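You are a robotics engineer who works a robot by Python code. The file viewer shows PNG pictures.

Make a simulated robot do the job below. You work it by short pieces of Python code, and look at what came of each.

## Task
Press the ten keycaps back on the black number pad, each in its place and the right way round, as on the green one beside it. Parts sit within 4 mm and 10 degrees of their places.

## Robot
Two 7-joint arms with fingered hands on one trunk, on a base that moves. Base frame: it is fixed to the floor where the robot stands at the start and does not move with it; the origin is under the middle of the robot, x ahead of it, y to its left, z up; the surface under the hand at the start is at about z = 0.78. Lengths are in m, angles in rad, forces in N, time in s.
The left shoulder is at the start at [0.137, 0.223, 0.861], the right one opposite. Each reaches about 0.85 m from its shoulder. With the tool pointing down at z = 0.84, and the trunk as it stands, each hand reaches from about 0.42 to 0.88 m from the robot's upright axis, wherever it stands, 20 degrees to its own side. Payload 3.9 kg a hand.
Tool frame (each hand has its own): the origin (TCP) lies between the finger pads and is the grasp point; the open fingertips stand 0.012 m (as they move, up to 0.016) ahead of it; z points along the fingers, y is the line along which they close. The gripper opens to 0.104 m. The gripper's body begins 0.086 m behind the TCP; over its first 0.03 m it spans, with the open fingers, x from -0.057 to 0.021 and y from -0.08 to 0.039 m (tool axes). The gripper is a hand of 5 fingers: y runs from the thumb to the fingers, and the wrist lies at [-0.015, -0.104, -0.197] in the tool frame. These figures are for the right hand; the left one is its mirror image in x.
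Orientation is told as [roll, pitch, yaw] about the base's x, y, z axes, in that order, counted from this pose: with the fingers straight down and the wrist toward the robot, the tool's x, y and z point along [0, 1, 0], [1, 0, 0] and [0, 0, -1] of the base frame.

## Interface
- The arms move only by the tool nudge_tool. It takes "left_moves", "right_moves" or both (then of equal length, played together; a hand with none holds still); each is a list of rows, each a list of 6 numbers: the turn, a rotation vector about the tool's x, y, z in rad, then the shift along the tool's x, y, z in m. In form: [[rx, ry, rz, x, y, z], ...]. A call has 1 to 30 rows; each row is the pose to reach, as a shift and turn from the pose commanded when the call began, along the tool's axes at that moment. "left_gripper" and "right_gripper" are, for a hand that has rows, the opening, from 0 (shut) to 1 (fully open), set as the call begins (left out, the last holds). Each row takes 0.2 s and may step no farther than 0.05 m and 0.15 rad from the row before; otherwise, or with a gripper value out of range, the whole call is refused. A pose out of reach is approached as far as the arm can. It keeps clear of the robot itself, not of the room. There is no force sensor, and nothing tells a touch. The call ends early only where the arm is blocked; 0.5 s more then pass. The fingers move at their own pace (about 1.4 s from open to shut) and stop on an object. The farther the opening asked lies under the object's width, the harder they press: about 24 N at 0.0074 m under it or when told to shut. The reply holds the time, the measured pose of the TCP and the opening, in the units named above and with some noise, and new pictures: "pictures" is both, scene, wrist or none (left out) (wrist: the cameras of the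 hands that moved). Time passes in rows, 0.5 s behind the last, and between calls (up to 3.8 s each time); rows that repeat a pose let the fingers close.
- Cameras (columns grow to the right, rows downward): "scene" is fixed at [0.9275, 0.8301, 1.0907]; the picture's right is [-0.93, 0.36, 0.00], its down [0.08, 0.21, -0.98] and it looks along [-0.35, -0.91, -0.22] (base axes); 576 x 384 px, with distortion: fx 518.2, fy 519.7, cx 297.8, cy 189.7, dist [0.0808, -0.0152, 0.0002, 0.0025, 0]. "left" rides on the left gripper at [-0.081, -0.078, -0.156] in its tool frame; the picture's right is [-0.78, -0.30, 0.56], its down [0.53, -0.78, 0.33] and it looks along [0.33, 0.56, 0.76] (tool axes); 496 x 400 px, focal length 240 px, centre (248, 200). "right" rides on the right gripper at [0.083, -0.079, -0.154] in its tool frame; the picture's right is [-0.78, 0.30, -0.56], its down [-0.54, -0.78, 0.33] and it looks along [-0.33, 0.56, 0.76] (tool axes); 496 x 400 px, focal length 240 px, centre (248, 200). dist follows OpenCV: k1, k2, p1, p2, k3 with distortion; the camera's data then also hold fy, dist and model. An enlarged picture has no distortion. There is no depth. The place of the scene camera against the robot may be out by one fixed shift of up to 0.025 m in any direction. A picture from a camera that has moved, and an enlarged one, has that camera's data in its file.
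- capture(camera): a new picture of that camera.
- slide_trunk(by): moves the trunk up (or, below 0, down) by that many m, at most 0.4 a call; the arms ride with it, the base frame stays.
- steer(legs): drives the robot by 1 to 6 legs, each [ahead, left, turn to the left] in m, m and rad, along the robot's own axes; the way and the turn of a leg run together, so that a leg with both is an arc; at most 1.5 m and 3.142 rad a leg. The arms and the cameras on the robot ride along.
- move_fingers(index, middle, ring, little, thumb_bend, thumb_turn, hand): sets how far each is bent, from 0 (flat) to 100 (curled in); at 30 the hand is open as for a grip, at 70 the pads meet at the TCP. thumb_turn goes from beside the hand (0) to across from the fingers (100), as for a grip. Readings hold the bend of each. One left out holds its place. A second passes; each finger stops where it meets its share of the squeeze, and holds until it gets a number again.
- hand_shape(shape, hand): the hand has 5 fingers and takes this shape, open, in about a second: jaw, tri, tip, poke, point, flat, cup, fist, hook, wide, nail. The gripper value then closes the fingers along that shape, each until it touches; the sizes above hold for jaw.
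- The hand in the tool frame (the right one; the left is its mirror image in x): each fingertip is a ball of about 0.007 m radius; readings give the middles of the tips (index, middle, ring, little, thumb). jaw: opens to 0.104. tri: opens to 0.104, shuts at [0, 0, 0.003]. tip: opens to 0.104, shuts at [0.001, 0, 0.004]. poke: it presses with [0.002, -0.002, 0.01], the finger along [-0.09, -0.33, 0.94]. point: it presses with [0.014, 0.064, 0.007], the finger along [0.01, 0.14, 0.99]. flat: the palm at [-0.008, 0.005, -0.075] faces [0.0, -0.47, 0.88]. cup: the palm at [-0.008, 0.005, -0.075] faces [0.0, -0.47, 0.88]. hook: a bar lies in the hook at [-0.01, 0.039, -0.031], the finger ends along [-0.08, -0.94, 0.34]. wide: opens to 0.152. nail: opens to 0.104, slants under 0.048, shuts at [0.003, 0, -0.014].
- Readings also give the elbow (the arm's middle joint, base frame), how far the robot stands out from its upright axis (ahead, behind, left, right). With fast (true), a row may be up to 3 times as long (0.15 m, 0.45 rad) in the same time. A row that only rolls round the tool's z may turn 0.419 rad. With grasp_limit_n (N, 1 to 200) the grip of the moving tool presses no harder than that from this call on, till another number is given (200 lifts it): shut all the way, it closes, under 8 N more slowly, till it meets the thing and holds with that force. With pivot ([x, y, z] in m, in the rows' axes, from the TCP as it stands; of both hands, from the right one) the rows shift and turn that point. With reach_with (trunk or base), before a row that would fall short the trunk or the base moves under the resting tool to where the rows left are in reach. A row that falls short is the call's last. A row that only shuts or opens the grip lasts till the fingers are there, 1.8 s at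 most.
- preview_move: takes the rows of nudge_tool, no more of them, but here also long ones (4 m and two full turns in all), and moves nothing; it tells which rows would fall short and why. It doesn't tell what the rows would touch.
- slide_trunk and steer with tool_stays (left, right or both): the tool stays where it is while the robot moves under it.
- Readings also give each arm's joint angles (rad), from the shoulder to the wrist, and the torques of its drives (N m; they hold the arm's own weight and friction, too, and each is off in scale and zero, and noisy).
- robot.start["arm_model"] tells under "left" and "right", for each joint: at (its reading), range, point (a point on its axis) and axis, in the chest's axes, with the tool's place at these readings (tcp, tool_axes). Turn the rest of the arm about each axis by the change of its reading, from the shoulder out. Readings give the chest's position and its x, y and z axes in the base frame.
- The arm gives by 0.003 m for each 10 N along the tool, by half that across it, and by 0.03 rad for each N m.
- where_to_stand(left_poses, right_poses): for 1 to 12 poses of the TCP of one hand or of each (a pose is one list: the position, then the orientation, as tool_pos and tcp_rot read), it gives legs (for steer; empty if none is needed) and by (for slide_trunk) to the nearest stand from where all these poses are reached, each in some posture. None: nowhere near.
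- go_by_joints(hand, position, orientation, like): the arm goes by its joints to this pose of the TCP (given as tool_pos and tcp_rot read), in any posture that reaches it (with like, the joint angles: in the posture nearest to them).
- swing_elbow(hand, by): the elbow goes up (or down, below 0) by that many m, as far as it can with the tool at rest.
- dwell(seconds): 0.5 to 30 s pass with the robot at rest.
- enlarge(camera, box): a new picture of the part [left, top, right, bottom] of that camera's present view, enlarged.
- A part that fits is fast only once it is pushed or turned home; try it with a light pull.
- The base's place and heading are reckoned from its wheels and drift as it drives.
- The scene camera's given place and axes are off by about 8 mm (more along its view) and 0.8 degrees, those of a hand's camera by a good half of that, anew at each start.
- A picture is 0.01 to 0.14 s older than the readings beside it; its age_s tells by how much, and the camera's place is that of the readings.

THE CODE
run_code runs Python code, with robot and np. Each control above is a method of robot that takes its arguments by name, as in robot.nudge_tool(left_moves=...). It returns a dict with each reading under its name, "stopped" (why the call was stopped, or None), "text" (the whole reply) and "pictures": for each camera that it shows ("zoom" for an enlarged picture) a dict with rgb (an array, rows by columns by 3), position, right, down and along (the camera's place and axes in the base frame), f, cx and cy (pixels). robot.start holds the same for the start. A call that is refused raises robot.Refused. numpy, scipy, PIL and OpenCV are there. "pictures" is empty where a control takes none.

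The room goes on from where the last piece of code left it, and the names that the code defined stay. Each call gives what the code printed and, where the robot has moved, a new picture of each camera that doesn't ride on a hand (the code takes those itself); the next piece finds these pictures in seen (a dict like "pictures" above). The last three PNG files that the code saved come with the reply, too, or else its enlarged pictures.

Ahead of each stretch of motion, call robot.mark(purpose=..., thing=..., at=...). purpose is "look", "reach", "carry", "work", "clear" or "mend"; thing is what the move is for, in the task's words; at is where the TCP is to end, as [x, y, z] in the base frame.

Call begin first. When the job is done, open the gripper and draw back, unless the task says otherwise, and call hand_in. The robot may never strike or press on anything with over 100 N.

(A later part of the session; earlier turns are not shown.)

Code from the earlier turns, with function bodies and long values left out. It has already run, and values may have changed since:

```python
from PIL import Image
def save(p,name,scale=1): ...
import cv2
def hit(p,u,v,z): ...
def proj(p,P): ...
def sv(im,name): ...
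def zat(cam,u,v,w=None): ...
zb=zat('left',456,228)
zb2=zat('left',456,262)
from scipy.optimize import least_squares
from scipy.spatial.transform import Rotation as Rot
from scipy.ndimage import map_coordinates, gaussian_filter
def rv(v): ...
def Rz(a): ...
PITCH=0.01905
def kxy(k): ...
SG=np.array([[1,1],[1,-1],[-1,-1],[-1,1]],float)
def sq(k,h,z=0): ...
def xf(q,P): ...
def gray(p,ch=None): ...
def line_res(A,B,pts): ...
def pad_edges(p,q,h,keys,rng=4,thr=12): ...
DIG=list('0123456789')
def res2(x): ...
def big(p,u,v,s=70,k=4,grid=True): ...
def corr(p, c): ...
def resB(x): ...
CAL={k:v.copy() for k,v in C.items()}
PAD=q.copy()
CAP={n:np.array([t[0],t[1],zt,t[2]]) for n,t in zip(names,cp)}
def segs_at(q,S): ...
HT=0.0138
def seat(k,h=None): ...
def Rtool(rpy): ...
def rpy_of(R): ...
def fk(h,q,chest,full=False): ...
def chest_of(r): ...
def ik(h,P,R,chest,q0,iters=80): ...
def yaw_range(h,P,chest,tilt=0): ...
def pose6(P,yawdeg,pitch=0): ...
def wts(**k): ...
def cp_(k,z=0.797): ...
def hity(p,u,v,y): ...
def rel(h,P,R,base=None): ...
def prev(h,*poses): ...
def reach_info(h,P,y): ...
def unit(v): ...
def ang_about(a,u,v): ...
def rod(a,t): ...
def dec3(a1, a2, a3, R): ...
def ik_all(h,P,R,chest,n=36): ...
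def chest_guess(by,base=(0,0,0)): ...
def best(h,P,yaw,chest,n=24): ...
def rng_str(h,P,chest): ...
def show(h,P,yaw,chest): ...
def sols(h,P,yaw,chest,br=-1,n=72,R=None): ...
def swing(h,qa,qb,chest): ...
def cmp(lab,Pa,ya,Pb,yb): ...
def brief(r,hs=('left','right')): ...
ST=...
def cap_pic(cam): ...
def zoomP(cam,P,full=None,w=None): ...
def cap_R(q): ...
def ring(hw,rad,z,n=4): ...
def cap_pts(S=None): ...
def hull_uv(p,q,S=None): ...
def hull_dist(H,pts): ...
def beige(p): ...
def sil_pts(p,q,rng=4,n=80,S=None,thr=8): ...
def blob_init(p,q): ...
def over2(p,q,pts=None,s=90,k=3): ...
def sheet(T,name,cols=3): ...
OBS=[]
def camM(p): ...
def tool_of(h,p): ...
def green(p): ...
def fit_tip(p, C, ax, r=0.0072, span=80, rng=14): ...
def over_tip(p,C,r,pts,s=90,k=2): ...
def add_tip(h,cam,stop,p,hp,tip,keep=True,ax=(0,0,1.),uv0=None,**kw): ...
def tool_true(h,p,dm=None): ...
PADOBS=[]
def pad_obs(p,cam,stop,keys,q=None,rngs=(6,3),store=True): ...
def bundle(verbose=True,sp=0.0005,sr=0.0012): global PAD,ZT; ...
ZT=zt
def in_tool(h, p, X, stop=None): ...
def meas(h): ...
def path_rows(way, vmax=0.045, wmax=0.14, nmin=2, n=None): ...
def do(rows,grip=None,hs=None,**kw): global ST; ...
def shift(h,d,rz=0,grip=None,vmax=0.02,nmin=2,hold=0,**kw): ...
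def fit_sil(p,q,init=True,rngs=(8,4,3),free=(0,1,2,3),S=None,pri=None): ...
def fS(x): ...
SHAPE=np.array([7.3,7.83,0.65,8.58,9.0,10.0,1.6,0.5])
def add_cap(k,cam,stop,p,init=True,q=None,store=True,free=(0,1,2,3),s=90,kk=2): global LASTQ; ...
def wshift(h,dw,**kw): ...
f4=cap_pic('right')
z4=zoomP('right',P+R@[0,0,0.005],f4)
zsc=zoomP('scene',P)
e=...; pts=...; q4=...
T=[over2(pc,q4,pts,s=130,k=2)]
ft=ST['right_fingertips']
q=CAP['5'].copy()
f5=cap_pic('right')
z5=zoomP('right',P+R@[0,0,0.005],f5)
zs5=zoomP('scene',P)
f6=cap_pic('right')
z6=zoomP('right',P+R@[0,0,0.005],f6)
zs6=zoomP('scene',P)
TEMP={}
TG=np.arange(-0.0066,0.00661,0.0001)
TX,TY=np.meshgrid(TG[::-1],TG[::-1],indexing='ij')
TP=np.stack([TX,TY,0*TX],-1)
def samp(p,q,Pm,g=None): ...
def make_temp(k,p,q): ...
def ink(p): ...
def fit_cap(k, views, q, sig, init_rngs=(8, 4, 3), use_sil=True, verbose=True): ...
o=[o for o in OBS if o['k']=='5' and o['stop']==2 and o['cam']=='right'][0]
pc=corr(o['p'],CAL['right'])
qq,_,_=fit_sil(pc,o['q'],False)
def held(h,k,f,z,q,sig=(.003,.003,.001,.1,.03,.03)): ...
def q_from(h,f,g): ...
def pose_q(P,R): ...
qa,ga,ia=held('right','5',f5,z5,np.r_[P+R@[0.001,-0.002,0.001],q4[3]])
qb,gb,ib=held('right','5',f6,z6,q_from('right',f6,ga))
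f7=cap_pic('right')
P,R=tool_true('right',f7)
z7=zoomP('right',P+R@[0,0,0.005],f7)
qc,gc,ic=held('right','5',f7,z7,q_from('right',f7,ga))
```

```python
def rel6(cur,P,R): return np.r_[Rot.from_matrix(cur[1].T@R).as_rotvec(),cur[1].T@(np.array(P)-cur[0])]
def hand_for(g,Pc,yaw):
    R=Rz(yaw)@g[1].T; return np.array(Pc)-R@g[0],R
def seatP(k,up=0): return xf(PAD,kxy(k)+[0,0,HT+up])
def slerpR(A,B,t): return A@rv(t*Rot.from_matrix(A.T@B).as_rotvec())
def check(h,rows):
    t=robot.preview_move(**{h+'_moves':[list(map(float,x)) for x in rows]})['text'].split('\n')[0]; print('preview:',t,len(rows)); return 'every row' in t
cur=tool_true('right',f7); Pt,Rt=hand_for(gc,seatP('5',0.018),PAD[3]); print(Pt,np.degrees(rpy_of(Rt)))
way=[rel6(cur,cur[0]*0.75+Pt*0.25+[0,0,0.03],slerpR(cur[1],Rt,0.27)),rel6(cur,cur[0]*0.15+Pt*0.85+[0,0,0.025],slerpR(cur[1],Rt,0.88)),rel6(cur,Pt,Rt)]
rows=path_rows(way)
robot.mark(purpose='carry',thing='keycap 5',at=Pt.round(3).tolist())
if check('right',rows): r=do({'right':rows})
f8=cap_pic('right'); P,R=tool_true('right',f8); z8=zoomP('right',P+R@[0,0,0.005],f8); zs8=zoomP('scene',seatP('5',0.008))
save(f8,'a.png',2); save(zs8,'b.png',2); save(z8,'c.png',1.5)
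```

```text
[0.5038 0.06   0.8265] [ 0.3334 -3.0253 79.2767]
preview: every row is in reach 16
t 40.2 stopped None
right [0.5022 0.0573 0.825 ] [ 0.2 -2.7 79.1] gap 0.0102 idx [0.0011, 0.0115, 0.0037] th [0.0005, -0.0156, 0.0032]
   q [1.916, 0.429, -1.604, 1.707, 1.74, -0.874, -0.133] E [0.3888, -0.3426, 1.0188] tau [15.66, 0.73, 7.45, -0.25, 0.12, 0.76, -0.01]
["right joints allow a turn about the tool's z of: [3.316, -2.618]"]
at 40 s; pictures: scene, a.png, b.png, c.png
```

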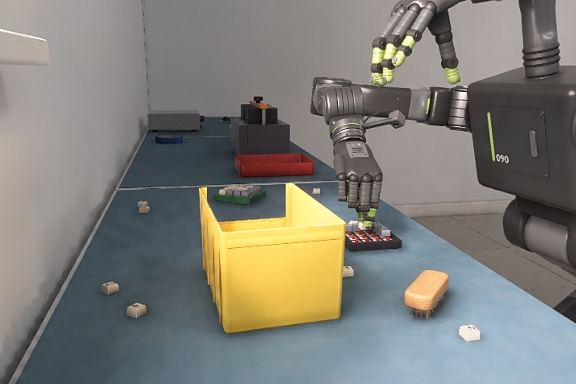

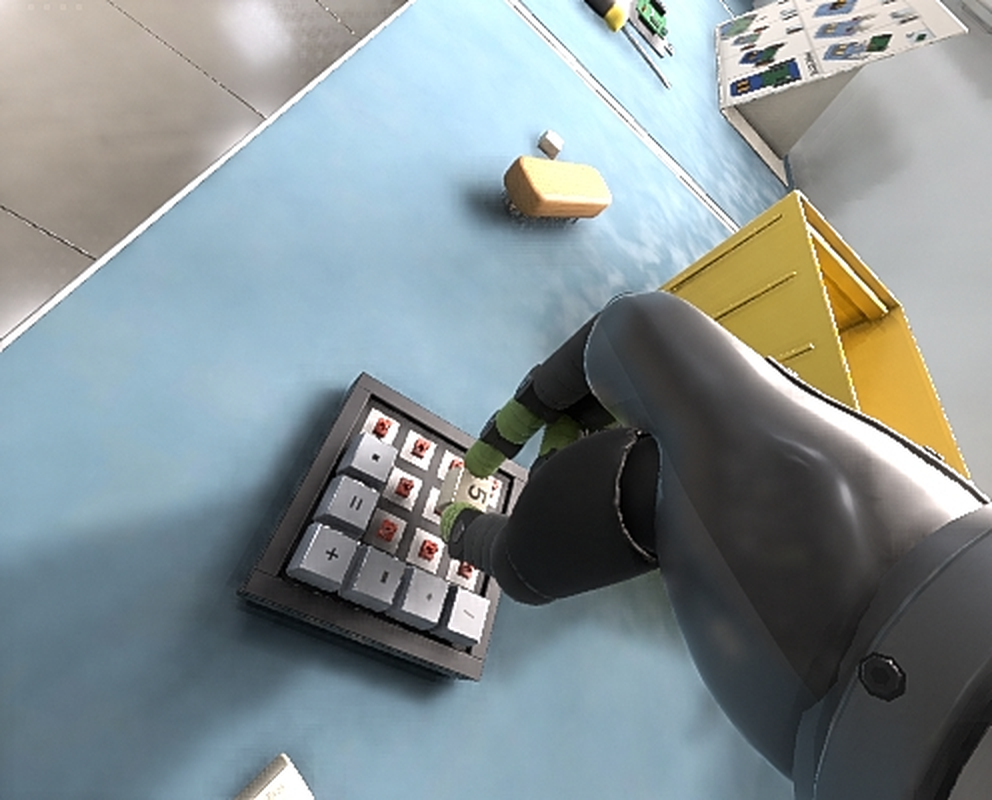

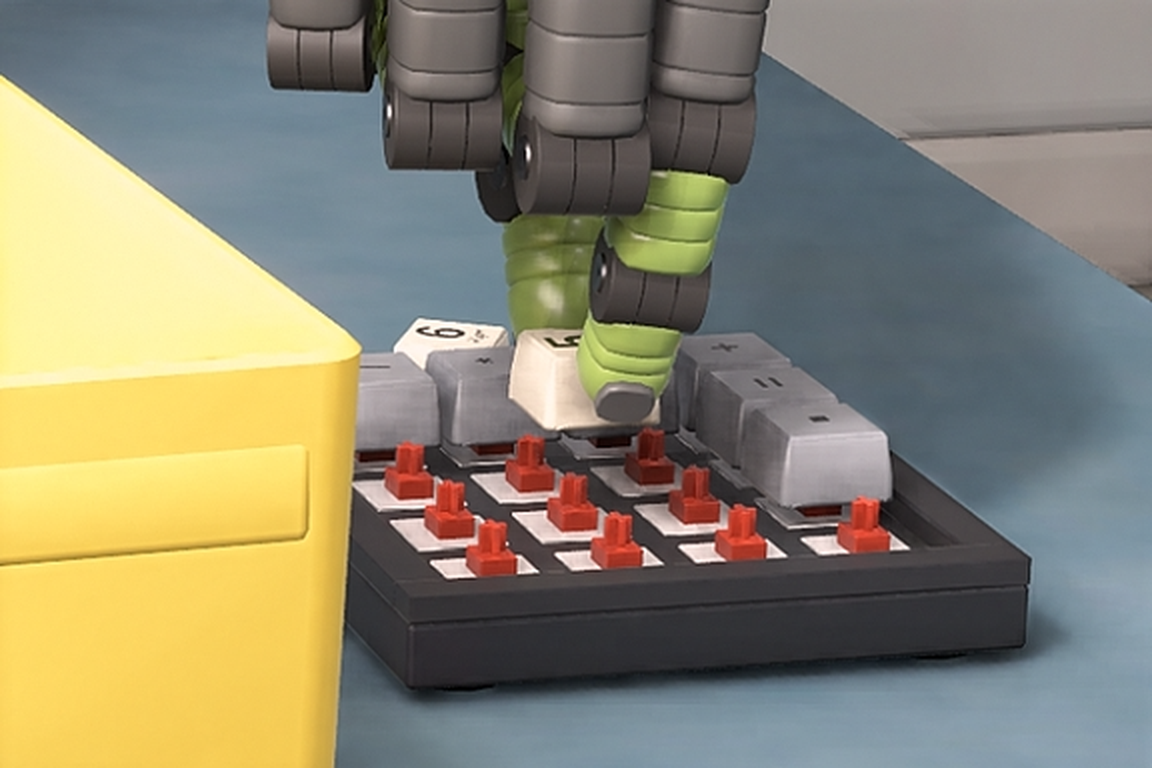

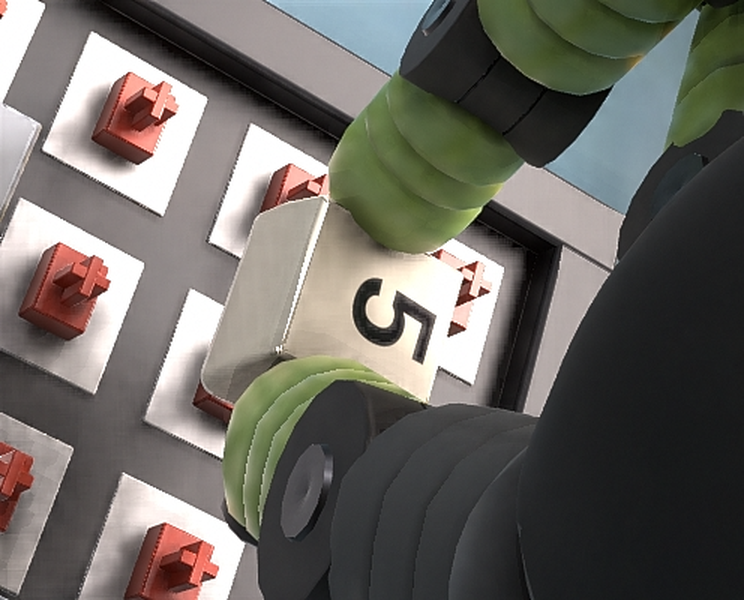

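```python
def zoom_pad(cam,f,margin=0.052):
    uv=proj(corr(f,CAL[cam]),xf(PAD,np.array([[a*margin-PITCH/2,b*margin-PITCH/2,0.003] for a,b in SG])))
    lo,hi=uv.min(0),uv.max(0); w=max(hi[0]-lo[0],(hi[1]-lo[1])*496/400); return zat(cam,*((lo+hi)/2),w=min(w,496))
f8=cap_pic('right'); zp8=zoom_pad('right',f8); z8=zoomP('right',tool_true('right',f8)[0],f8); zs8=zoomP('scene',seatP('5',0.008))
x8,E=pad_obs(zp8,'right',8,list('012369'),rngs=(14,8,4,2.5))
pc=corr(zp8,CAL['right'])
FR=dict(hw=0.0475,zt=0.003,zb=-0.0105)
def frame_pts(hw,z): return np.array([[a*hw-PITCH/2,b*hw-PITCH/2,z] for a,b in SG])
def pad_segs(x,keys=DIG):
    S=[]
    for k in keys: C=xf(x,sq(k,0.007)); S+=[(C[i],C[(i+1)%4]) for i in range(4)]
    for z in(FR['zt'],FR['zb']): C=xf(x,frame_pts(FR['hw'],z)); S+=[(C[i],C[(i+1)%4],(255,255,0)) for i in range(4)]
    for k in '/*-+=.': C=xf(x,sq(k,0.0073,HT)); S+=[(C[i],C[(i+1)%4],(255,0,255)) for i in range(4)]
    return S
def overfull(p,segs,k=2):
    a=np.array(Image.fromarray(p['rgb'].astype(np.uint8)).resize((p['rgb'].shape[1]*k,p['rgb'].shape[0]*k),Image.BICUBIC))
    for sg in segs:
        A,B=[proj(p,P)*k-.5 for P in sg[:2]]
        cv2.line(a,tuple((A*16).astype(int).tolist()),tuple((B*16).astype(int).tolist()),sg[2] if len(sg)>2 else (0,255,0),1,cv2.LINE_AA,4)
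    return a
sv(overfull(pc,pad_segs(x8)),'a.png'); sv(overfull(corr(zs8,CAL['scene']),pad_segs(PAD)),'b.png')
```

```text
pad right [0.5018 0.0559 0.7936] [-8.67  0.33 -0.34] ['0', '1', '2', '3', '6', '9'] 0.19
at 40 s; pictures: a.png, b.png
```

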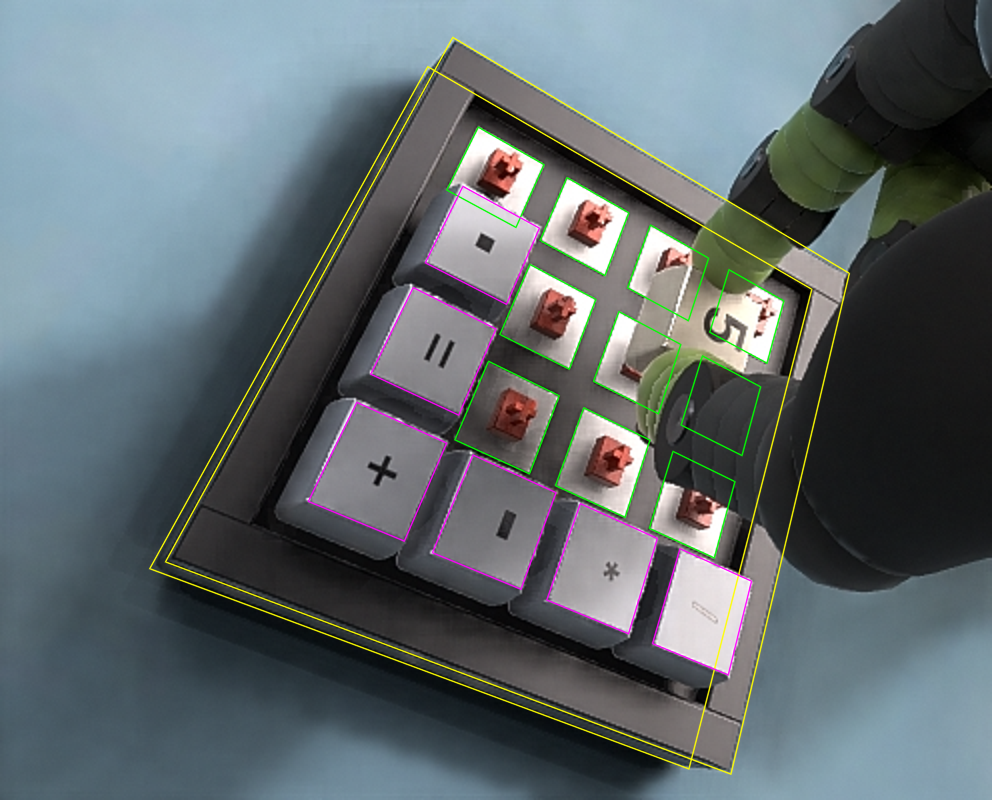

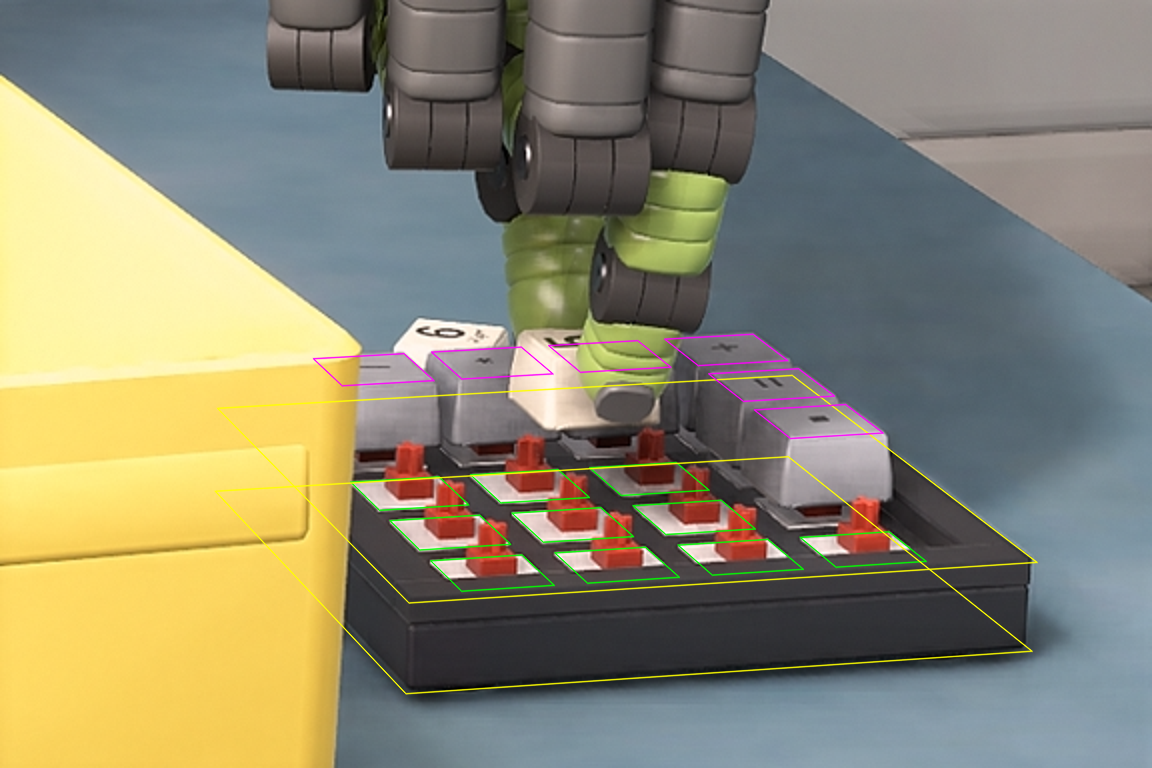

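```python
GRAY=list('/*-+=.')
def colgrad_edges(p,A,B,n,rng,thr=6,t0=.05,t1=.95,test=None):
    im=p['rgb'].astype(float); d=B-A; L=np.linalg.norm(d); d=d/L; nr=np.array([-d[1],d[0]]); ss=np.arange(-rng,rng+.01,.25); H,W=im.shape[:2]; out=[]
    for t in np.linspace(t0,t1,n):
        c=A+(B-A)*t
        if not(rng+4<c[0]<W-rng-4 and rng+4<c[1]<H-rng-4): continue
        pr=np.array([np.mean([map_coordinates(im[...,ch],[c[1]+o*d[1]+ss*nr[1]-.5,c[0]+o*d[0]+ss*nr[0]-.5],order=1) for o in(-1,0,1)],0) for ch in range(3)])
        gr=np.linalg.norm(np.gradient(gaussian_filter(pr,(0,2),mode='nearest'),.25,axis=1),axis=0)/1.7; i=np.argmax(gr)
        if i<2 or i>len(ss)-3 or gr[i]<thr: continue
        e=c+ss[i]*nr
        if test is not None:
            a=(e+2.5*nr).astype(int); b=(e-2.5*nr).astype(int)
            if not test(im[a[1],a[0]],im[b[1],b[0]]): continue
        out.append(e)
    return np.array(out).reshape(-1,2)
isblue=lambda c:c[2]>c[0]*1.15+4
def frame_sil(p,x,rng):
    # silhouette lines of the frame against the blue mat
    out=[]; top=xf(x,frame_pts(FR['hw'],FR['zt'])); bot=xf(x,frame_pts(FR['hw'],FR['zb'])); cen=top.mean(0)
    for i in range(4):
        j=(i+1)%4; nrm=(top[i]+top[j])/2-cen; lvl='zb' if nrm@(p['position']-top[i])>0 else 'zt'
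        if lvl=='zb': continue
        A,B=proj(p,top[[i,j]]); d=B-A; sg=np.sign((A-proj(p,cen))@np.array([-d[1],d[0]]))
        pts=colgrad_edges(p,A,B,30,rng,test=(lambda a,b:isblue(a) and not isblue(b)) if sg>0 else (lambda a,b:isblue(b) and not isblue(a)))
        if len(pts)>=4: out.append((i,j,lvl,pts))
    return out
def ncc_find(p,q,k,rng=0.004,half=0.0062):
    # where the template of k lies in the plane of q; returns shift (cap frame) and score
    g=np.arange(-half-rng,half+rng+1e-6,0.0001)[::-1]; X,Y=np.meshgrid(g,g,indexing='ij'); I=samp(p,q,np.stack([X,Y,0*X],-1)).astype(np.float32)
    m=int(round((0.0066-half)/0.0001)); Tm=TEMP[k][m:TEMP[k].shape[0]-m,m:TEMP[k].shape[1]-m].astype(np.float32)
    ys,xs=np.where(Tm<0.6); pad_=12; y0,y1,x0,x1=max(ys.min()-pad_,0),min(ys.max()+pad_,len(Tm)),max(xs.min()-pad_,0),min(xs.max()+pad_,len(Tm)); n=len(g)-len(Tm)
    S=cv2.matchTemplate(gaussian_filter(I[y0:y1+n,x0:x1+n],1),gaussian_filter(Tm[y0:y1,x0:x1],1.5),cv2.TM_CCOEFF_NORMED); i,j=np.unravel_index(S.argmax(),S.shape)
    if i in(0,S.shape[0]-1) or j in(0,S.shape[1]-1): return np.zeros(3),0,None
    sub=lambda a,b,c:0.5*(a-c)/(a-2*b+c)
    di,dj=i+sub(*S[i-1:i+2,j]),j+sub(*S[i,j-1:j+2]); cen=np.array([TG[::-1][m+(y0+y1)//2],TG[::-1][m+(x0+x1)//2],0])
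    return np.array([(n/2-di)*1e-4,(n/2-dj)*1e-4,0]),float(S.max()),cen
def key_q(x,k,h=None): return np.r_[xf(x,kxy(k)+[0,0,HT if h is None else h]),x[3:]]
# gray symbol templates from the right camera, and a check of their height from the left camera
z6s={k:zoomP('right',key_q(x8,k)[:3],f8) for k in GRAY}
for k in GRAY:
    make_temp(k,corr(z6s[k],CAL['right']),key_q(x8,k)); t=TEMP[k]; t=t/gaussian_filter(cv2.morphologyEx(t.astype(np.float32),cv2.MORPH_CLOSE,np.ones((25,25))),3); t[:8]=1;t[-8:]=1;t[:,:8]=1;t[:,-8:]=1; TEMP[k]=np.clip(t,0,1)
xl=PADOBS[1]['x']
fl=cap_pic('left'); zl=zat('left',456,245,w=100); xl,_=pad_obs(zl,'left',8,list('01478'),rngs=(10,5,2.5))
for k in './': print(k,ncc_find(corr(zl,CAL['left']),key_q(xl,k),k))
for lab,pc_,x in(('r',pc,x8),('l',corr(zl,CAL['left']),xl),('s',corr(zs8,CAL['scene']),PAD)):
    for i,j,lvl,pts in frame_sil(pc_,x,5):
        Pp=(np.array([hit(pc_,*u,xf(x,frame_pts(FR['hw'],FR['zt']))[[i,j],2].mean()) for u in pts])-x[:3])@cap_R(x)+[PITCH/2,PITCH/2,0]
        ax=1 if i%2 else 0; nrm=xf(x,frame_pts(FR['hw'],0))[[i,j]].mean(0); v=cap_R(x).T@(pc_['position']-nrm)
        print(lab,i,len(pts),np.median(np.abs(Pp[:,ax])).round(5),'slope',round(abs(v[ax])/v[2],2))
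sheet([cv2.cvtColor(cv2.resize((TEMP[k]*255).astype(np.uint8),(200,200)),cv2.COLOR_GRAY2RGB) for k in GRAY],'a.png',6); save(zl,'b.png',1.5)
```

```text
pad left [0.5005 0.056  0.7932] [-8.55 -0.17 -0.52] ['0', '1'] 0.06
. (array([ 0.0001, -0.0005,  0.    ]), 0.9716746807098389, array([0.    , 0.0004, 0.    ]))
Traceback (most recent call last):
  File "code39", line 45, in <module>
    for k in './': print(k,ncc_find(corr(zl,CAL['left']),key_q(xl,k),k))
                           ~~~~~~~~^^^^^^^^^^^^^^^^^^^^^^^^^^^^^^^^^^^^
  File "code39", line 32, in ncc_find
    ys,xs=np.where(Tm<0.6); pad_=12; y0,y1,x0,x1=max(ys.min()-pad_,0),min(ys.max()+pad_,len(Tm)),max(xs.min()-pad_,0),min(xs.max()+pad_,len(Tm)); n=len(g)-len(Tm)
                                                     ~~~~~~^^
ValueError: zero-size array to reduction operation minimum which has no identity
at 40 s; pictures: 188_zoom.png, 189_zoom.png, 191_zoom.png
```

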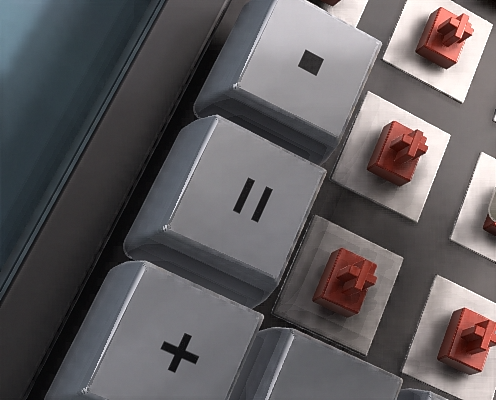

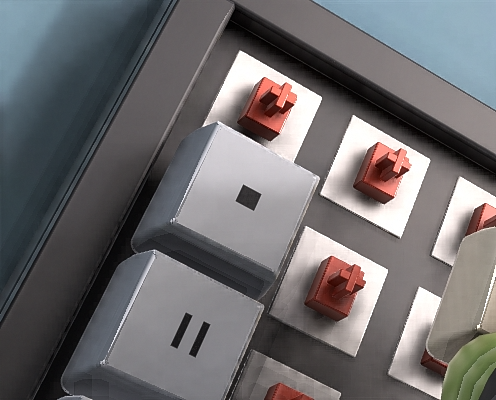

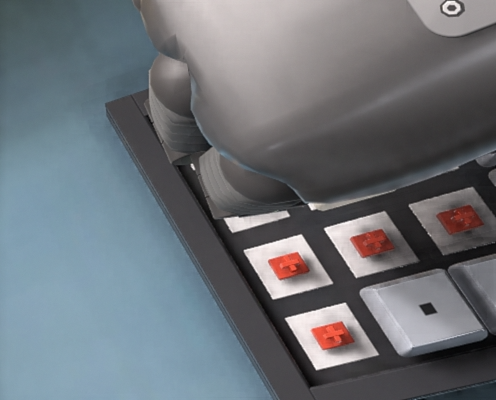

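```python
def flat_temp(k):
    t=TEMP[k]; t=t/gaussian_filter(cv2.morphologyEx(t.astype(np.float32),cv2.MORPH_CLOSE,np.ones((25,25))),3); t[:6]=1;t[-6:]=1;t[:,:6]=1;t[:,-6:]=1; TEMP[k]=np.clip(t,0,1)
PADOBS[:]=[o for o in PADOBS if not(o['cam']=='left' and o['stop']==8)]
xl,_=pad_obs(zb2,'left',0,DIG,store=False,rngs=(14,8,4,2.5)); pl=corr(zb2,CAL['left'])
xl1,_=pad_obs(zb,'left',0,DIG,store=False,rngs=(14,8,4,2.5))
# tighter right registration from the 6x pictures
x8b,_=pad_obs(z6s['.'],'right',8,list('0123'),q=x8,store=False,rngs=(5,2.5))
for ht in(0.0134,0.0138,0.0142,0.0146):
    make_temp('.',corr(z6s['.'],CAL['right']),key_q(x8,'.',ht)); flat_temp('.')
    print(ht,ncc_find(pl,key_q(xl,'.',ht),'.')[:2],ncc_find(corr(zs8,CAL['scene']),key_q(PAD,'.',ht),'.')[:2],[np.array([TX[TEMP['.']<.5].mean(),TY[TEMP['.']<.5].mean()])*1e3])
for lab,pc_,x in(('r',pc,x8),('l',pl,xl),('l',corr(zb,CAL['left']),xl1),('s',corr(zs8,CAL['scene']),PAD)):
    for i,j,lvl,pts in frame_sil(pc_,x,5):
        Pp=(np.array([hit(pc_,*u,xf(x,frame_pts(FR['hw'],FR['zt']))[[i,j],2].mean()) for u in pts])-x[:3])@cap_R(x)+[PITCH/2,PITCH/2,0]
        ax=1 if i%2 else 0; nrm=xf(x,frame_pts(FR['hw'],0))[[i,j]].mean(0); v=cap_R(x).T@(pc_['position']-nrm)
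        print(lab,i,len(pts),np.median(np.abs(Pp[:,ax])).round(5),'slope',round(abs(v[ax])/v[2],2))
```

```text
pad left [0.5018 0.0561 0.7945] [-8.64 -0.18 -0.16] ['0', '1', '2', '3', '4', '5', '6', '7'] 0.1
pad left [0.5018 0.0561 0.7945] [-8.64 -0.16 -0.07] ['1', '2', '3', '4', '5', '6', '7', '8', '9'] 0.09
pad right [0.502  0.0561 0.7928] [-8.55  0.8   0.34] ['0', '1', '2'] 0.18
0.0134 (array([-0.0001, -0.0007,  0.    ]), 0.9836775064468384) (array([-0.0011, -0.003 ,  0.    ]), 0.9140806794166565) [array([0.0251, 0.5326])]
0.0138 (array([-0.    , -0.0005,  0.    ]), 0.9881016612052917) (array([-0.0005, -0.0016,  0.    ]), 0.9239611029624939) [array([-0.0407,  0.3161])]
0.0142 (array([ 0.    , -0.0002,  0.    ]), 0.9920214414596558) (array([ 0.0001, -0.0002,  0.    ]), 0.9277225136756897) [array([-0.1419,  0.1474])]
0.0146 (array([0.0001, 0.    , 0.    ]), 0.9888965487480164) (array([0.0007, 0.0012, 0.    ]), 0.9223112463951111) [array([-0.1946, -0.0993])]
r 0 13 0.0468 slope 0.62
r 3 24 0.04715 slope 0.63
l 0 30 0.04687 slope 0.24
s 2 23 0.0475 slope 1.27
at 40 s; pictures: none, as the robot has not moved
```

```python
HT=0.0143; FR.update(hw=0.0467,zt=0.0036)
for k in GRAY:
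    if k=='/': make_temp(k,corr(zb,CAL['left']),key_q(xl1,k))
    else: make_temp(k,corr(z6s[k],CAL['right']),key_q(x8,k))
    flat_temp(k)
SEATED=[]
def square_ok(k): return k not in SEATED
def measure_pad(pc,x0=None,skip=(),verbose=True,sig=(.004,.004,.004,.02,.008,.008)):
    x0=np.r_[PAD if x0 is None else x0,0,0][:6]; x=x0.copy(); sig=np.array(sig); keys=[k for k in DIG if k not in SEATED and k not in skip]
    px=pc['f']/((x[:3]-pc['position'])@pc['along'])*1e-3
    for it,(rt,re) in enumerate([(0.0045,None),(0.0015,1.2),(0.0008,0.6)]):
        M=[]
        for k in GRAY+[k for k in SEATED if k not in skip]:
            q=key_q(x,k); d,sc,cen=ncc_find(pc,q,k,rt)
            if sc>0.88: M.append((k,kxy(k)+[0,0,HT]+cen,proj(pc,xf(q,cen+d))))
        E=pad_edges(pc,x,0.007,keys,max(2.5,re*px)) if re else []; Fs=frame_sil(pc,x,max(2.5,re*px)) if re else []
        def f(x):
            o=[(x-x0)/sig]
            for k,Pm,uv in M: o.append((proj(pc,xf(x,Pm))-uv)/(0.07*px))
            for k,i,pts in E:
                uv=proj(pc,xf(x,sq(k,0.007))); o.append(line_res(uv[i],uv[(i+1)%4],pts)/(0.2*px))
            for i,j,lvl,pts in Fs:
                uv=proj(pc,xf(x,frame_pts(FR['hw'],FR[lvl]))); o.append(line_res(uv[i],uv[j],pts)/(0.3*px))
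            return np.concatenate(o)
        s=least_squares(f,x,x_scale=[.001]*3+[.01]*3,loss='cauchy' if it else 'soft_l1',f_scale=1 if it else 3); x=s.x
    sd=np.sqrt(np.diag(np.linalg.inv(s.jac.T@s.jac)))
    if verbose: print('pad',x[:3],np.degrees(x[3:]).round(2),'sd',(sd[:3]*1e3).round(2),{k:float((np.linalg.norm(proj(pc,xf(x,Pm))-uv)/px).round(2)) for k,Pm,uv in M},'sq',len(E),'frame',[len(a[3]) for a in Fs])
    return x
def sil_pts(p,q,rng=4,n=80,S=None,thr=7):
    H=hull_uv(p,q,S); im=p['rgb'].astype(float); Hc=np.vstack([H,H[:1]]); L=np.r_[0,np.cumsum(np.linalg.norm(np.diff(Hc,axis=0),axis=1))]; out=[]
    ss=np.arange(-rng,rng+.01,.25); Hh,W=im.shape[:2]; f=lambda t:np.array([np.interp(t%L[-1],L,Hc[:,0]),np.interp(t%L[-1],L,Hc[:,1])])
    for t in np.linspace(0,L[-1],n,endpoint=False):
        c=f(t); d=unit(f(t+2)-f(t-2)); nr=np.array([d[1],-d[0]]); nr*=np.sign(nr@(c-H.mean(0)))
        if not(rng+4<c[0]<W-rng-4 and rng+4<c[1]<Hh-rng-4): continue
        o=np.array([-1,0,1])[:,None]
        pr=np.array([map_coordinates(im[...,ch],[c[1]+o*d[1]+ss*nr[1]-.5,c[0]+o*d[0]+ss*nr[0]-.5],order=1).mean(0) for ch in range(3)])
        gr=np.linalg.norm(np.gradient(gaussian_filter(pr,(0,2),mode='nearest'),.25,axis=1),axis=0)/1.7; i=np.argmax(gr)
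        if i<2 or i>len(ss)-3 or gr[i]<thr: continue
        e=c+ss[i]*nr; a=(e-2.5*nr).astype(int); b=(e+3*nr).astype(int); ci=im[a[1],a[0]]; co=im[b[1],b[0]]
        if ci[0]<ci[1]-4 or ci[2]<0.6*ci[0] or ci[0]<ci[2]+2 or ci[0]<45 or ci[1]<0.75*ci[0]: continue
        if co[1]>co[2]+12 and co[1]>co[0]+2: continue
        if co[0]>150 and co[1]>0.75*co[0] and co[2]<0.62*co[0]: continue
        out.append(e)
    return np.array(out).reshape(-1,2)
def rel_pad(x,q,k):
    Rp=cap_R(x); d=Rp.T@(q[:3]-x[:3])-kxy(k)-[0,0,HT]; a=pose_q(np.zeros(3),Rp.T@cap_R(q))[3:]; return d,a
def to_world(xfrom,xto,q):
    A=cap_R(xto)@cap_R(xfrom).T; return pose_q(xto[:3]+A@(q[:3]-xfrom[:3]),A@cap_R(q))
def held(h,k,f,z,q,sig=(.002,.002,.001,.1,.03,.03),search=0.003):
    pc=corr(z,CAL[h]); d,sc,_=ncc_find(pc,q,k,search); q=q.copy()
    if sc>0.7: q[:3]=xf(q,d)
    q,pts=fit_cap(k,[(pc,True,True)],q,sig,init_rngs=(5,3,2.5)); P,R=tool_true(h,f)
    g=(R.T@(q[:3]-P),R.T@cap_R(q)); print('   ncc',round(sc,2),'in tool',(g[0]*1e3).round(2),'tilt',np.degrees(Rot.from_matrix(g[1]).as_euler('xyz')).round(1)); return q,g,over2(pc,q,pts[0],s=110,k=2)
def look_pad(h,k,g,name='a.png',sig=(.002,.002,.001,.1,.03,.03)):
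    f=cap_pic(h); qp=q_from(h,f,g); zp=zoom_pad(h,f); z=zoomP(h,qp[:3],f); zs_=zoomP('scene',seatP(k,0.004))
    x=measure_pad(corr(zp,CAL[h]),skip=(k,)); q,g2,im=held(h,k,f,z,qp,sig); d,a=rel_pad(x,q,k)
    print('>> cap vs seat (mm)',(d*1e3).round(2),'yaw,tilt',np.degrees(a).round(1))
    ps_=corr(zs_,CAL['scene']); qs=to_world(x,PADS,q)
    sheet([im,over2(ps_,qs,None,s=55,k=4),big(zs_,*proj(ps_,qs[:3]-[0,0,.003]),55,4)],name,3)
    return dict(f=f,x=x,q=q,g=g2,d=d,a=a,zs=zs_,z=z,zp=zp,h=h,k=k)
PADS=measure_pad(corr(zs8,CAL['scene']),sig=(.001,.001,.001,.003,.002,.002))
L=look_pad('right','5',gc)
```

```text
pad [0.5034 0.0595 0.7938] [-8.73  0.02  0.05] sd [0.62 1.08 0.41] {'=': 0.15, '.': 0.14} sq 35 frame [18]
pad [0.5018 0.0559 0.7935] [-8.7   0.37 -0.28] sd [0.06 0.06 0.13] {'*': 0.03, '-': 0.02, '+': 0.01, '=': 0.04, '.': 0.05} sq 29 frame [13, 24]
cap 5 [0.4994 0.0551 0.8237] [-9.  -0.5 -0.1] sd [0.1  0.07 0.17] [0.2 0.3 0.2] n [(45, 590)] rms 0.43
   ncc 0.93 in tool [ 1.16 -2.53  1.45] tilt [176.8   0.2 178. ]
>> cap vs seat (mm) [-2.09 -0.96 15.84] yaw,tilt [-0.3 -0.9  0.2]
at 40 s; pictures: a.png
```

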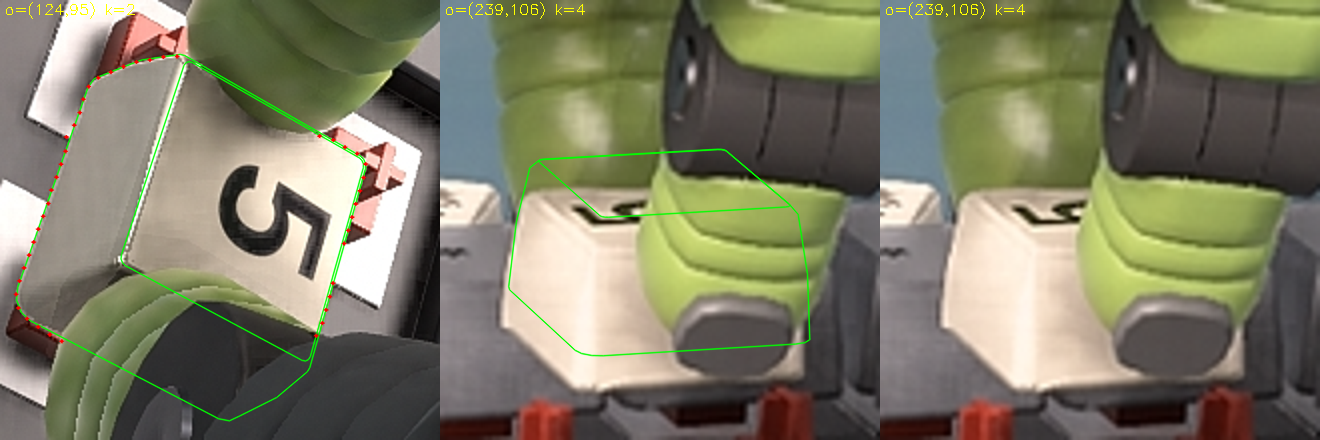

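```python
def move_cam(p,xfrom,xto):
    A=cap_R(xto)@cap_R(xfrom).T; q=dict(p); q['position']=xto[:3]+A@(p['position']-xfrom[:3])
    for a in('right','down','along'): q[a]=A@p[a]
    return q
def along_ray(L,t0=0.0,rng=0.002):
    # slide the cap along the hand camera's ray till its outline fits the scene picture
    ps_=move_cam(corr(L['zs'],CAL['scene']),PADS,L['x']); o=corr(L['z'],CAL[L['h']])['position']; u=unit(L['q'][:3]-o); t=t0
    for rg in(5,3,2):
        q=L['q'].copy(); q[:3]+=u*t; pts=sil_pts(ps_,q,rg,n=120)
        def f(y): q=L['q'].copy(); q[:3]+=u*y[0]*1e-3; return hull_dist(hull_uv(ps_,q),pts)
        s=least_squares(f,[t*1e3],loss='cauchy',f_scale=.4,diff_step=1e-2); t=s.x[0]*1e-3
    q=L['q'].copy(); q[:3]+=u*t; d,a=rel_pad(L['x'],q,L['k']); print('ray shift mm',round(t*1e3,2),'n',len(pts),'med',np.median(np.abs(s.fun)).round(2),'-> vs seat',(d*1e3).round(2))
    return t,over2(ps_,q,pts,s=55,k=4),d,np.linalg.norm(L['q'][:3]-o)
t,im,d,dist=along_ray(L,0.003); print(t/dist)
SHAPE=SHAPE*(1+t/dist); print(SHAPE)
o=[o for o in OBS if o['k']=='5' and o['stop']==2 and o['cam']=='right'][0]
pc=corr(o['p'],CAL['right']); qq,_,_=fit_sil(pc,o['q'],False); make_temp('5',pc,qq); print(qq)
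g0=(L['g'][0]+0.0031*np.array([-.43,.41,.8]),L['g'][1])
L=look_pad('right','5',g0); t,im2,d,dist=along_ray(L); sheet([im,im2],'b.png',2)
```

```text
ray shift mm 2.54 n 69 med 0.5 -> vs seat [-1.07  0.08 13.75]
0.01359906019410254
[ 7.3993  7.9365  0.6588  8.6967  9.1224 10.136   1.6218  0.5068]
[ 0.7095 -0.2146  0.7907 -2.0077]
pad [0.5018 0.0559 0.7935] [-8.71  0.37 -0.28] sd [0.06 0.06 0.13] {'*': 0.03, '-': 0.02, '+': 0.01, '=': 0.04, '.': 0.05} sq 29 frame [13, 24]
cap 5 [0.5006 0.056  0.8216] [-8.9 -0.5 -0.1] sd [0.1  0.07 0.17] [0.2 0.3 0.2] n [(43, 611)] rms 0.43
   ncc 0.93 in tool [ 0.15 -1.54  3.59] tilt [176.8   0.3 178. ]
>> cap vs seat (mm) [-1.05  0.08 13.72] yaw,tilt [-0.2 -0.9  0.2]
ray shift mm -0.24 n 69 med 0.5 -> vs seat [-1.15 -0.01 13.91]
at 40 s; pictures: a.png, b.png
```

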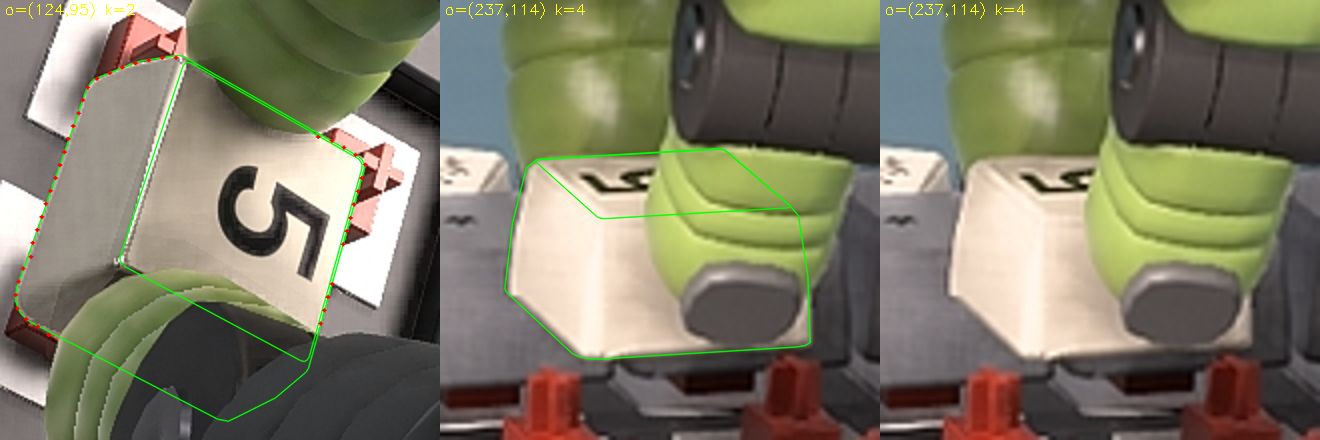

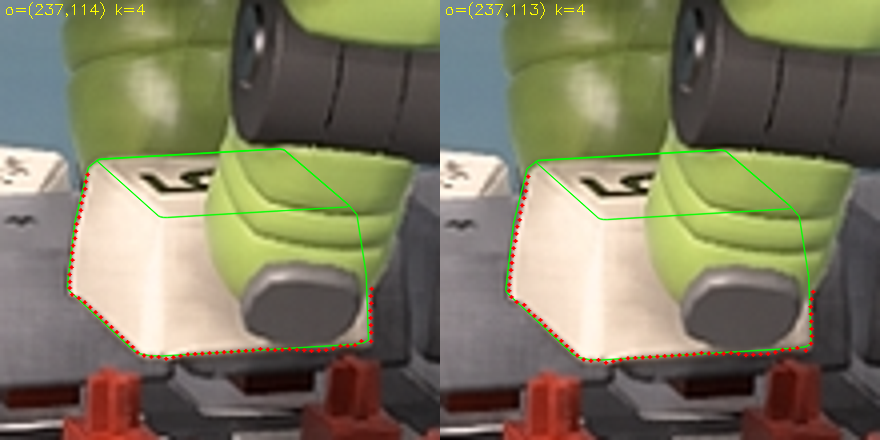

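```python
def place_delta(L,up,rot=True,off=(0,0)):
    h=L['h']; cur=tool_true(h,L['f']); x=L['x']; Pc=xf(x,kxy(L['k'])+[off[0],off[1],HT+up])
    R=cap_R(x)@L['g'][1].T if rot else cur[1]
    return rel6(cur,Pc-R@L['g'][0],R)
dl=place_delta(L,0.0048); print(dl)
robot.mark(purpose='carry',thing='keycap 5',at=[0.503,0.057,0.816])
r=do({'right':path_rows([dl],vmax=0.004,nmin=3)})
L=look_pad('right','5',L['g']); t,im2,d,dist=along_ray(L)
```

```text
[-0.0154 -0.0024 -0.0043 -0.0011 -0.0005  0.0089]
t 41.2 stopped None
right [0.5037 0.0586 0.8152] [ 0.2 -3.6 79.6] gap 0.0102 idx [0.0011, 0.0115, 0.0037] th [0.0005, -0.0156, 0.0032]
   q [1.888, 0.435, -1.606, 1.707, 1.728, -0.852, -0.154] E [0.3834, -0.3444, 1.0122] tau [15.92, 0.56, 7.27, -0.08, 0.01, 0.9, -0.06]
["right joints allow a turn about the tool's z of: [3.142, -2.618]"]
pad [0.5005 0.0572 0.7928] [-8.65  0.34 -0.16] sd [0.06 0.06 0.13] {'*': 0.05, '-': 0.05, '+': 0.01, '=': 0.03, '.': 0.03} sq 29 frame [12, 23]
cap 5 [0.501  0.0579 0.8111] [-8.5  0.6 -0.1] sd [0.09 0.07 0.16] [0.2 0.3 0.2] n [(45, 610)] rms 0.43
   ncc 0.95 in tool [ 0.13 -1.51  3.64] tilt [177.    0.3 178. ]
>> cap vs seat (mm) [0.48 0.88 4.05] yaw,tilt [0.2 0.3 0.1]
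ray shift mm -0.3 n 69 med 0.49 -> vs seat [0.36 0.75 4.3 ]
at 41 s; pictures: scene, a.png
```

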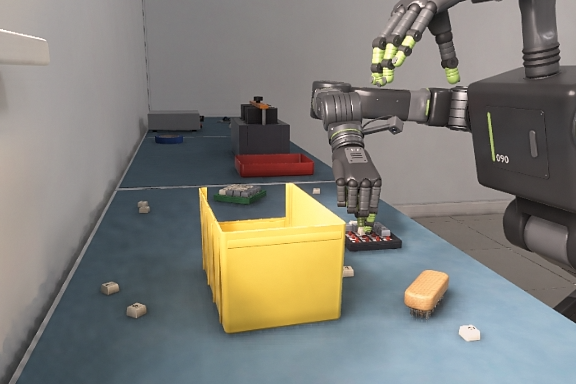

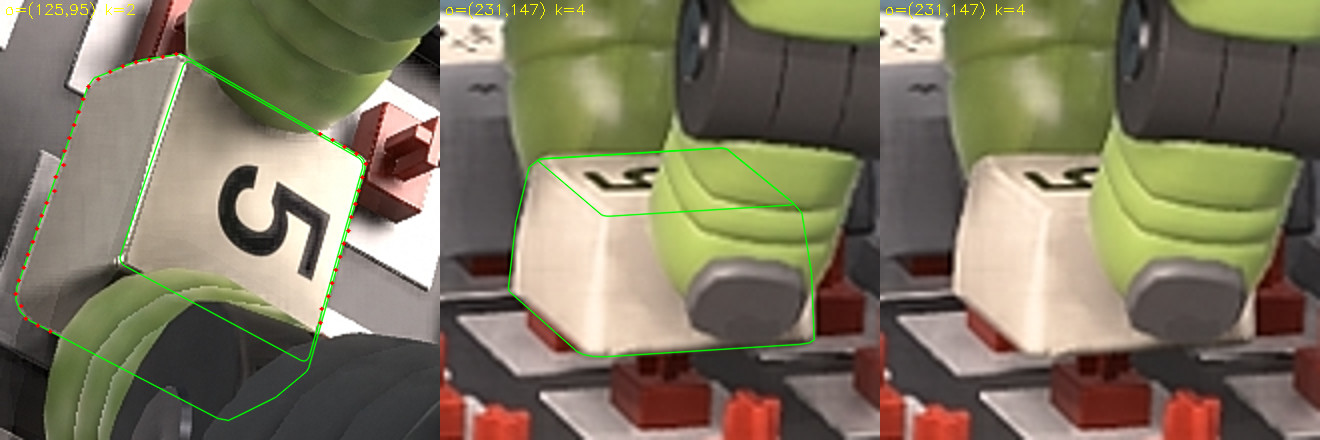

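```python
dl=place_delta(L,0.0018,rot=False); print(dl)
r=do({'right':path_rows([dl*[0,0,0,1,1,0.15],dl],vmax=0.002,nmin=3)})
L=look_pad('right','5',L['g']); t,im2,d,dist=along_ray(L)
```

```text
[ 0.      0.      0.      0.0004 -0.001   0.0022]
t 42.1 stopped None
right [0.5027 0.0582 0.8142] [ 0.2 -3.6 79.6] gap 0.0102 idx [0.0011, 0.0115, 0.0037] th [0.0005, -0.0156, 0.0032]
   q [1.887, 0.438, -1.606, 1.712, 1.724, -0.848, -0.152] E [0.3858, -0.3448, 1.0093] tau [15.9, -0.15, 7.32, -0.31, 0.03, 0.85, 0.08]
["right joints allow a turn about the tool's z of: [3.142, -2.618]"]
pad [0.5006 0.0587 0.7929] [-8.68  0.39 -0.14] sd [0.07 0.07 0.14] {'*': 0.07, '-': 0.05, '+': 0.02, '=': 0.03, '.': 0.04} sq 29 frame [11, 23]
cap 5 [0.5001 0.0587 0.8101] [-8.5  0.5 -0.3] sd [0.09 0.07 0.16] [0.2 0.3 0.2] n [(45, 610)] rms 0.36
   ncc 0.94 in tool [ 0.18 -1.59  3.47] tilt [176.8   0.5 178. ]
>> cap vs seat (mm) [-0.5 -0.   2.9] yaw,tilt [ 0.2  0.1 -0.2]
ray shift mm -0.03 n 69 med 0.26 -> vs seat [-0.51 -0.01  2.92]
at 42 s; pictures: scene, a.png
```

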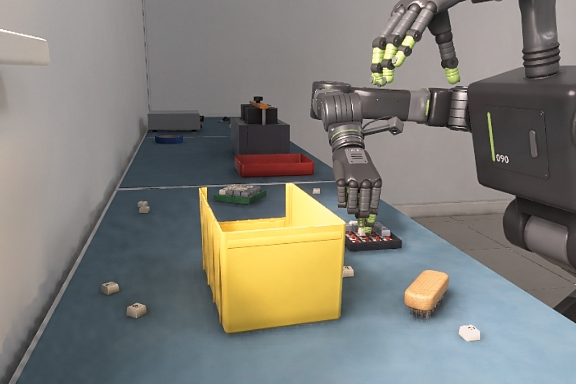

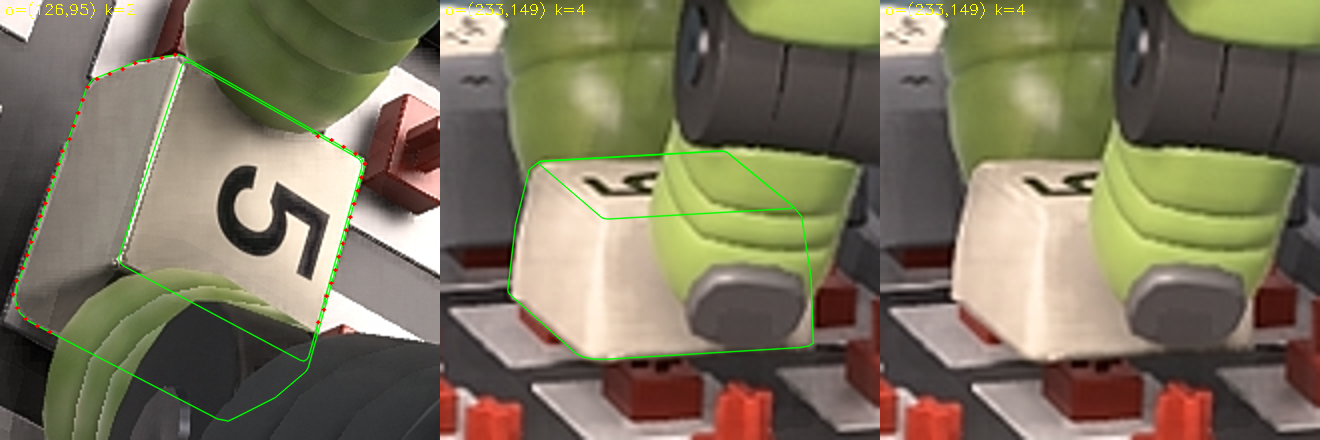

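```python
robot.mark(purpose='work',thing='keycap 5',at=[0.503,0.058,0.811])
dl=place_delta(L,0.0009,rot=False,off=(-0.0001,0)); print(dl)
r=do({'right':path_rows([dl],vmax=0.002,nmin=2)})
L=look_pad('right','5',L['g']); t,im2,d,dist=along_ray(L)
```

```text
[ 0.      0.      0.     -0.0004 -0.0001  0.002 ]
t 42.8 stopped None
right [0.5027 0.0582 0.8114] [ 0.2 -3.6 79.5] gap 0.0102 idx [0.0011, 0.0115, 0.0037] th [0.0005, -0.0156, 0.0032]
   q [1.881, 0.438, -1.609, 1.714, 1.721, -0.845, -0.15] E [0.3864, -0.3429, 1.0095] tau [16.0, -0.41, 6.91, -0.19, 0.1, 0.82, 0.01]
["right joints allow a turn about the tool's z of: [3.142, -2.618]"]
pad [0.5014 0.0573 0.7928] [-8.73  0.44 -0.1 ] sd [0.07 0.08 0.15] {'-': 0.07, '+': 0.02, '=': 0.04, '.': 0.04} sq 29 frame [11, 23]
cap 5 [0.5008 0.0575 0.8077] [-8.7  0.5 -2.7] sd [0.08 0.06 0.14] [0.2 0.2 0.2] n [(46, 606)] rms 0.31
   ncc 0.95 in tool [-0.01 -1.51  3.51] tilt [176.7   2.9 178. ]
>> cap vs seat (mm) [-0.62  0.24  0.57] yaw,tilt [ 0.1  0.  -2.6]
ray shift mm -0.37 n 70 med 0.51 -> vs seat [-0.77  0.08  0.87]
at 43 s; pictures: scene, a.png
```

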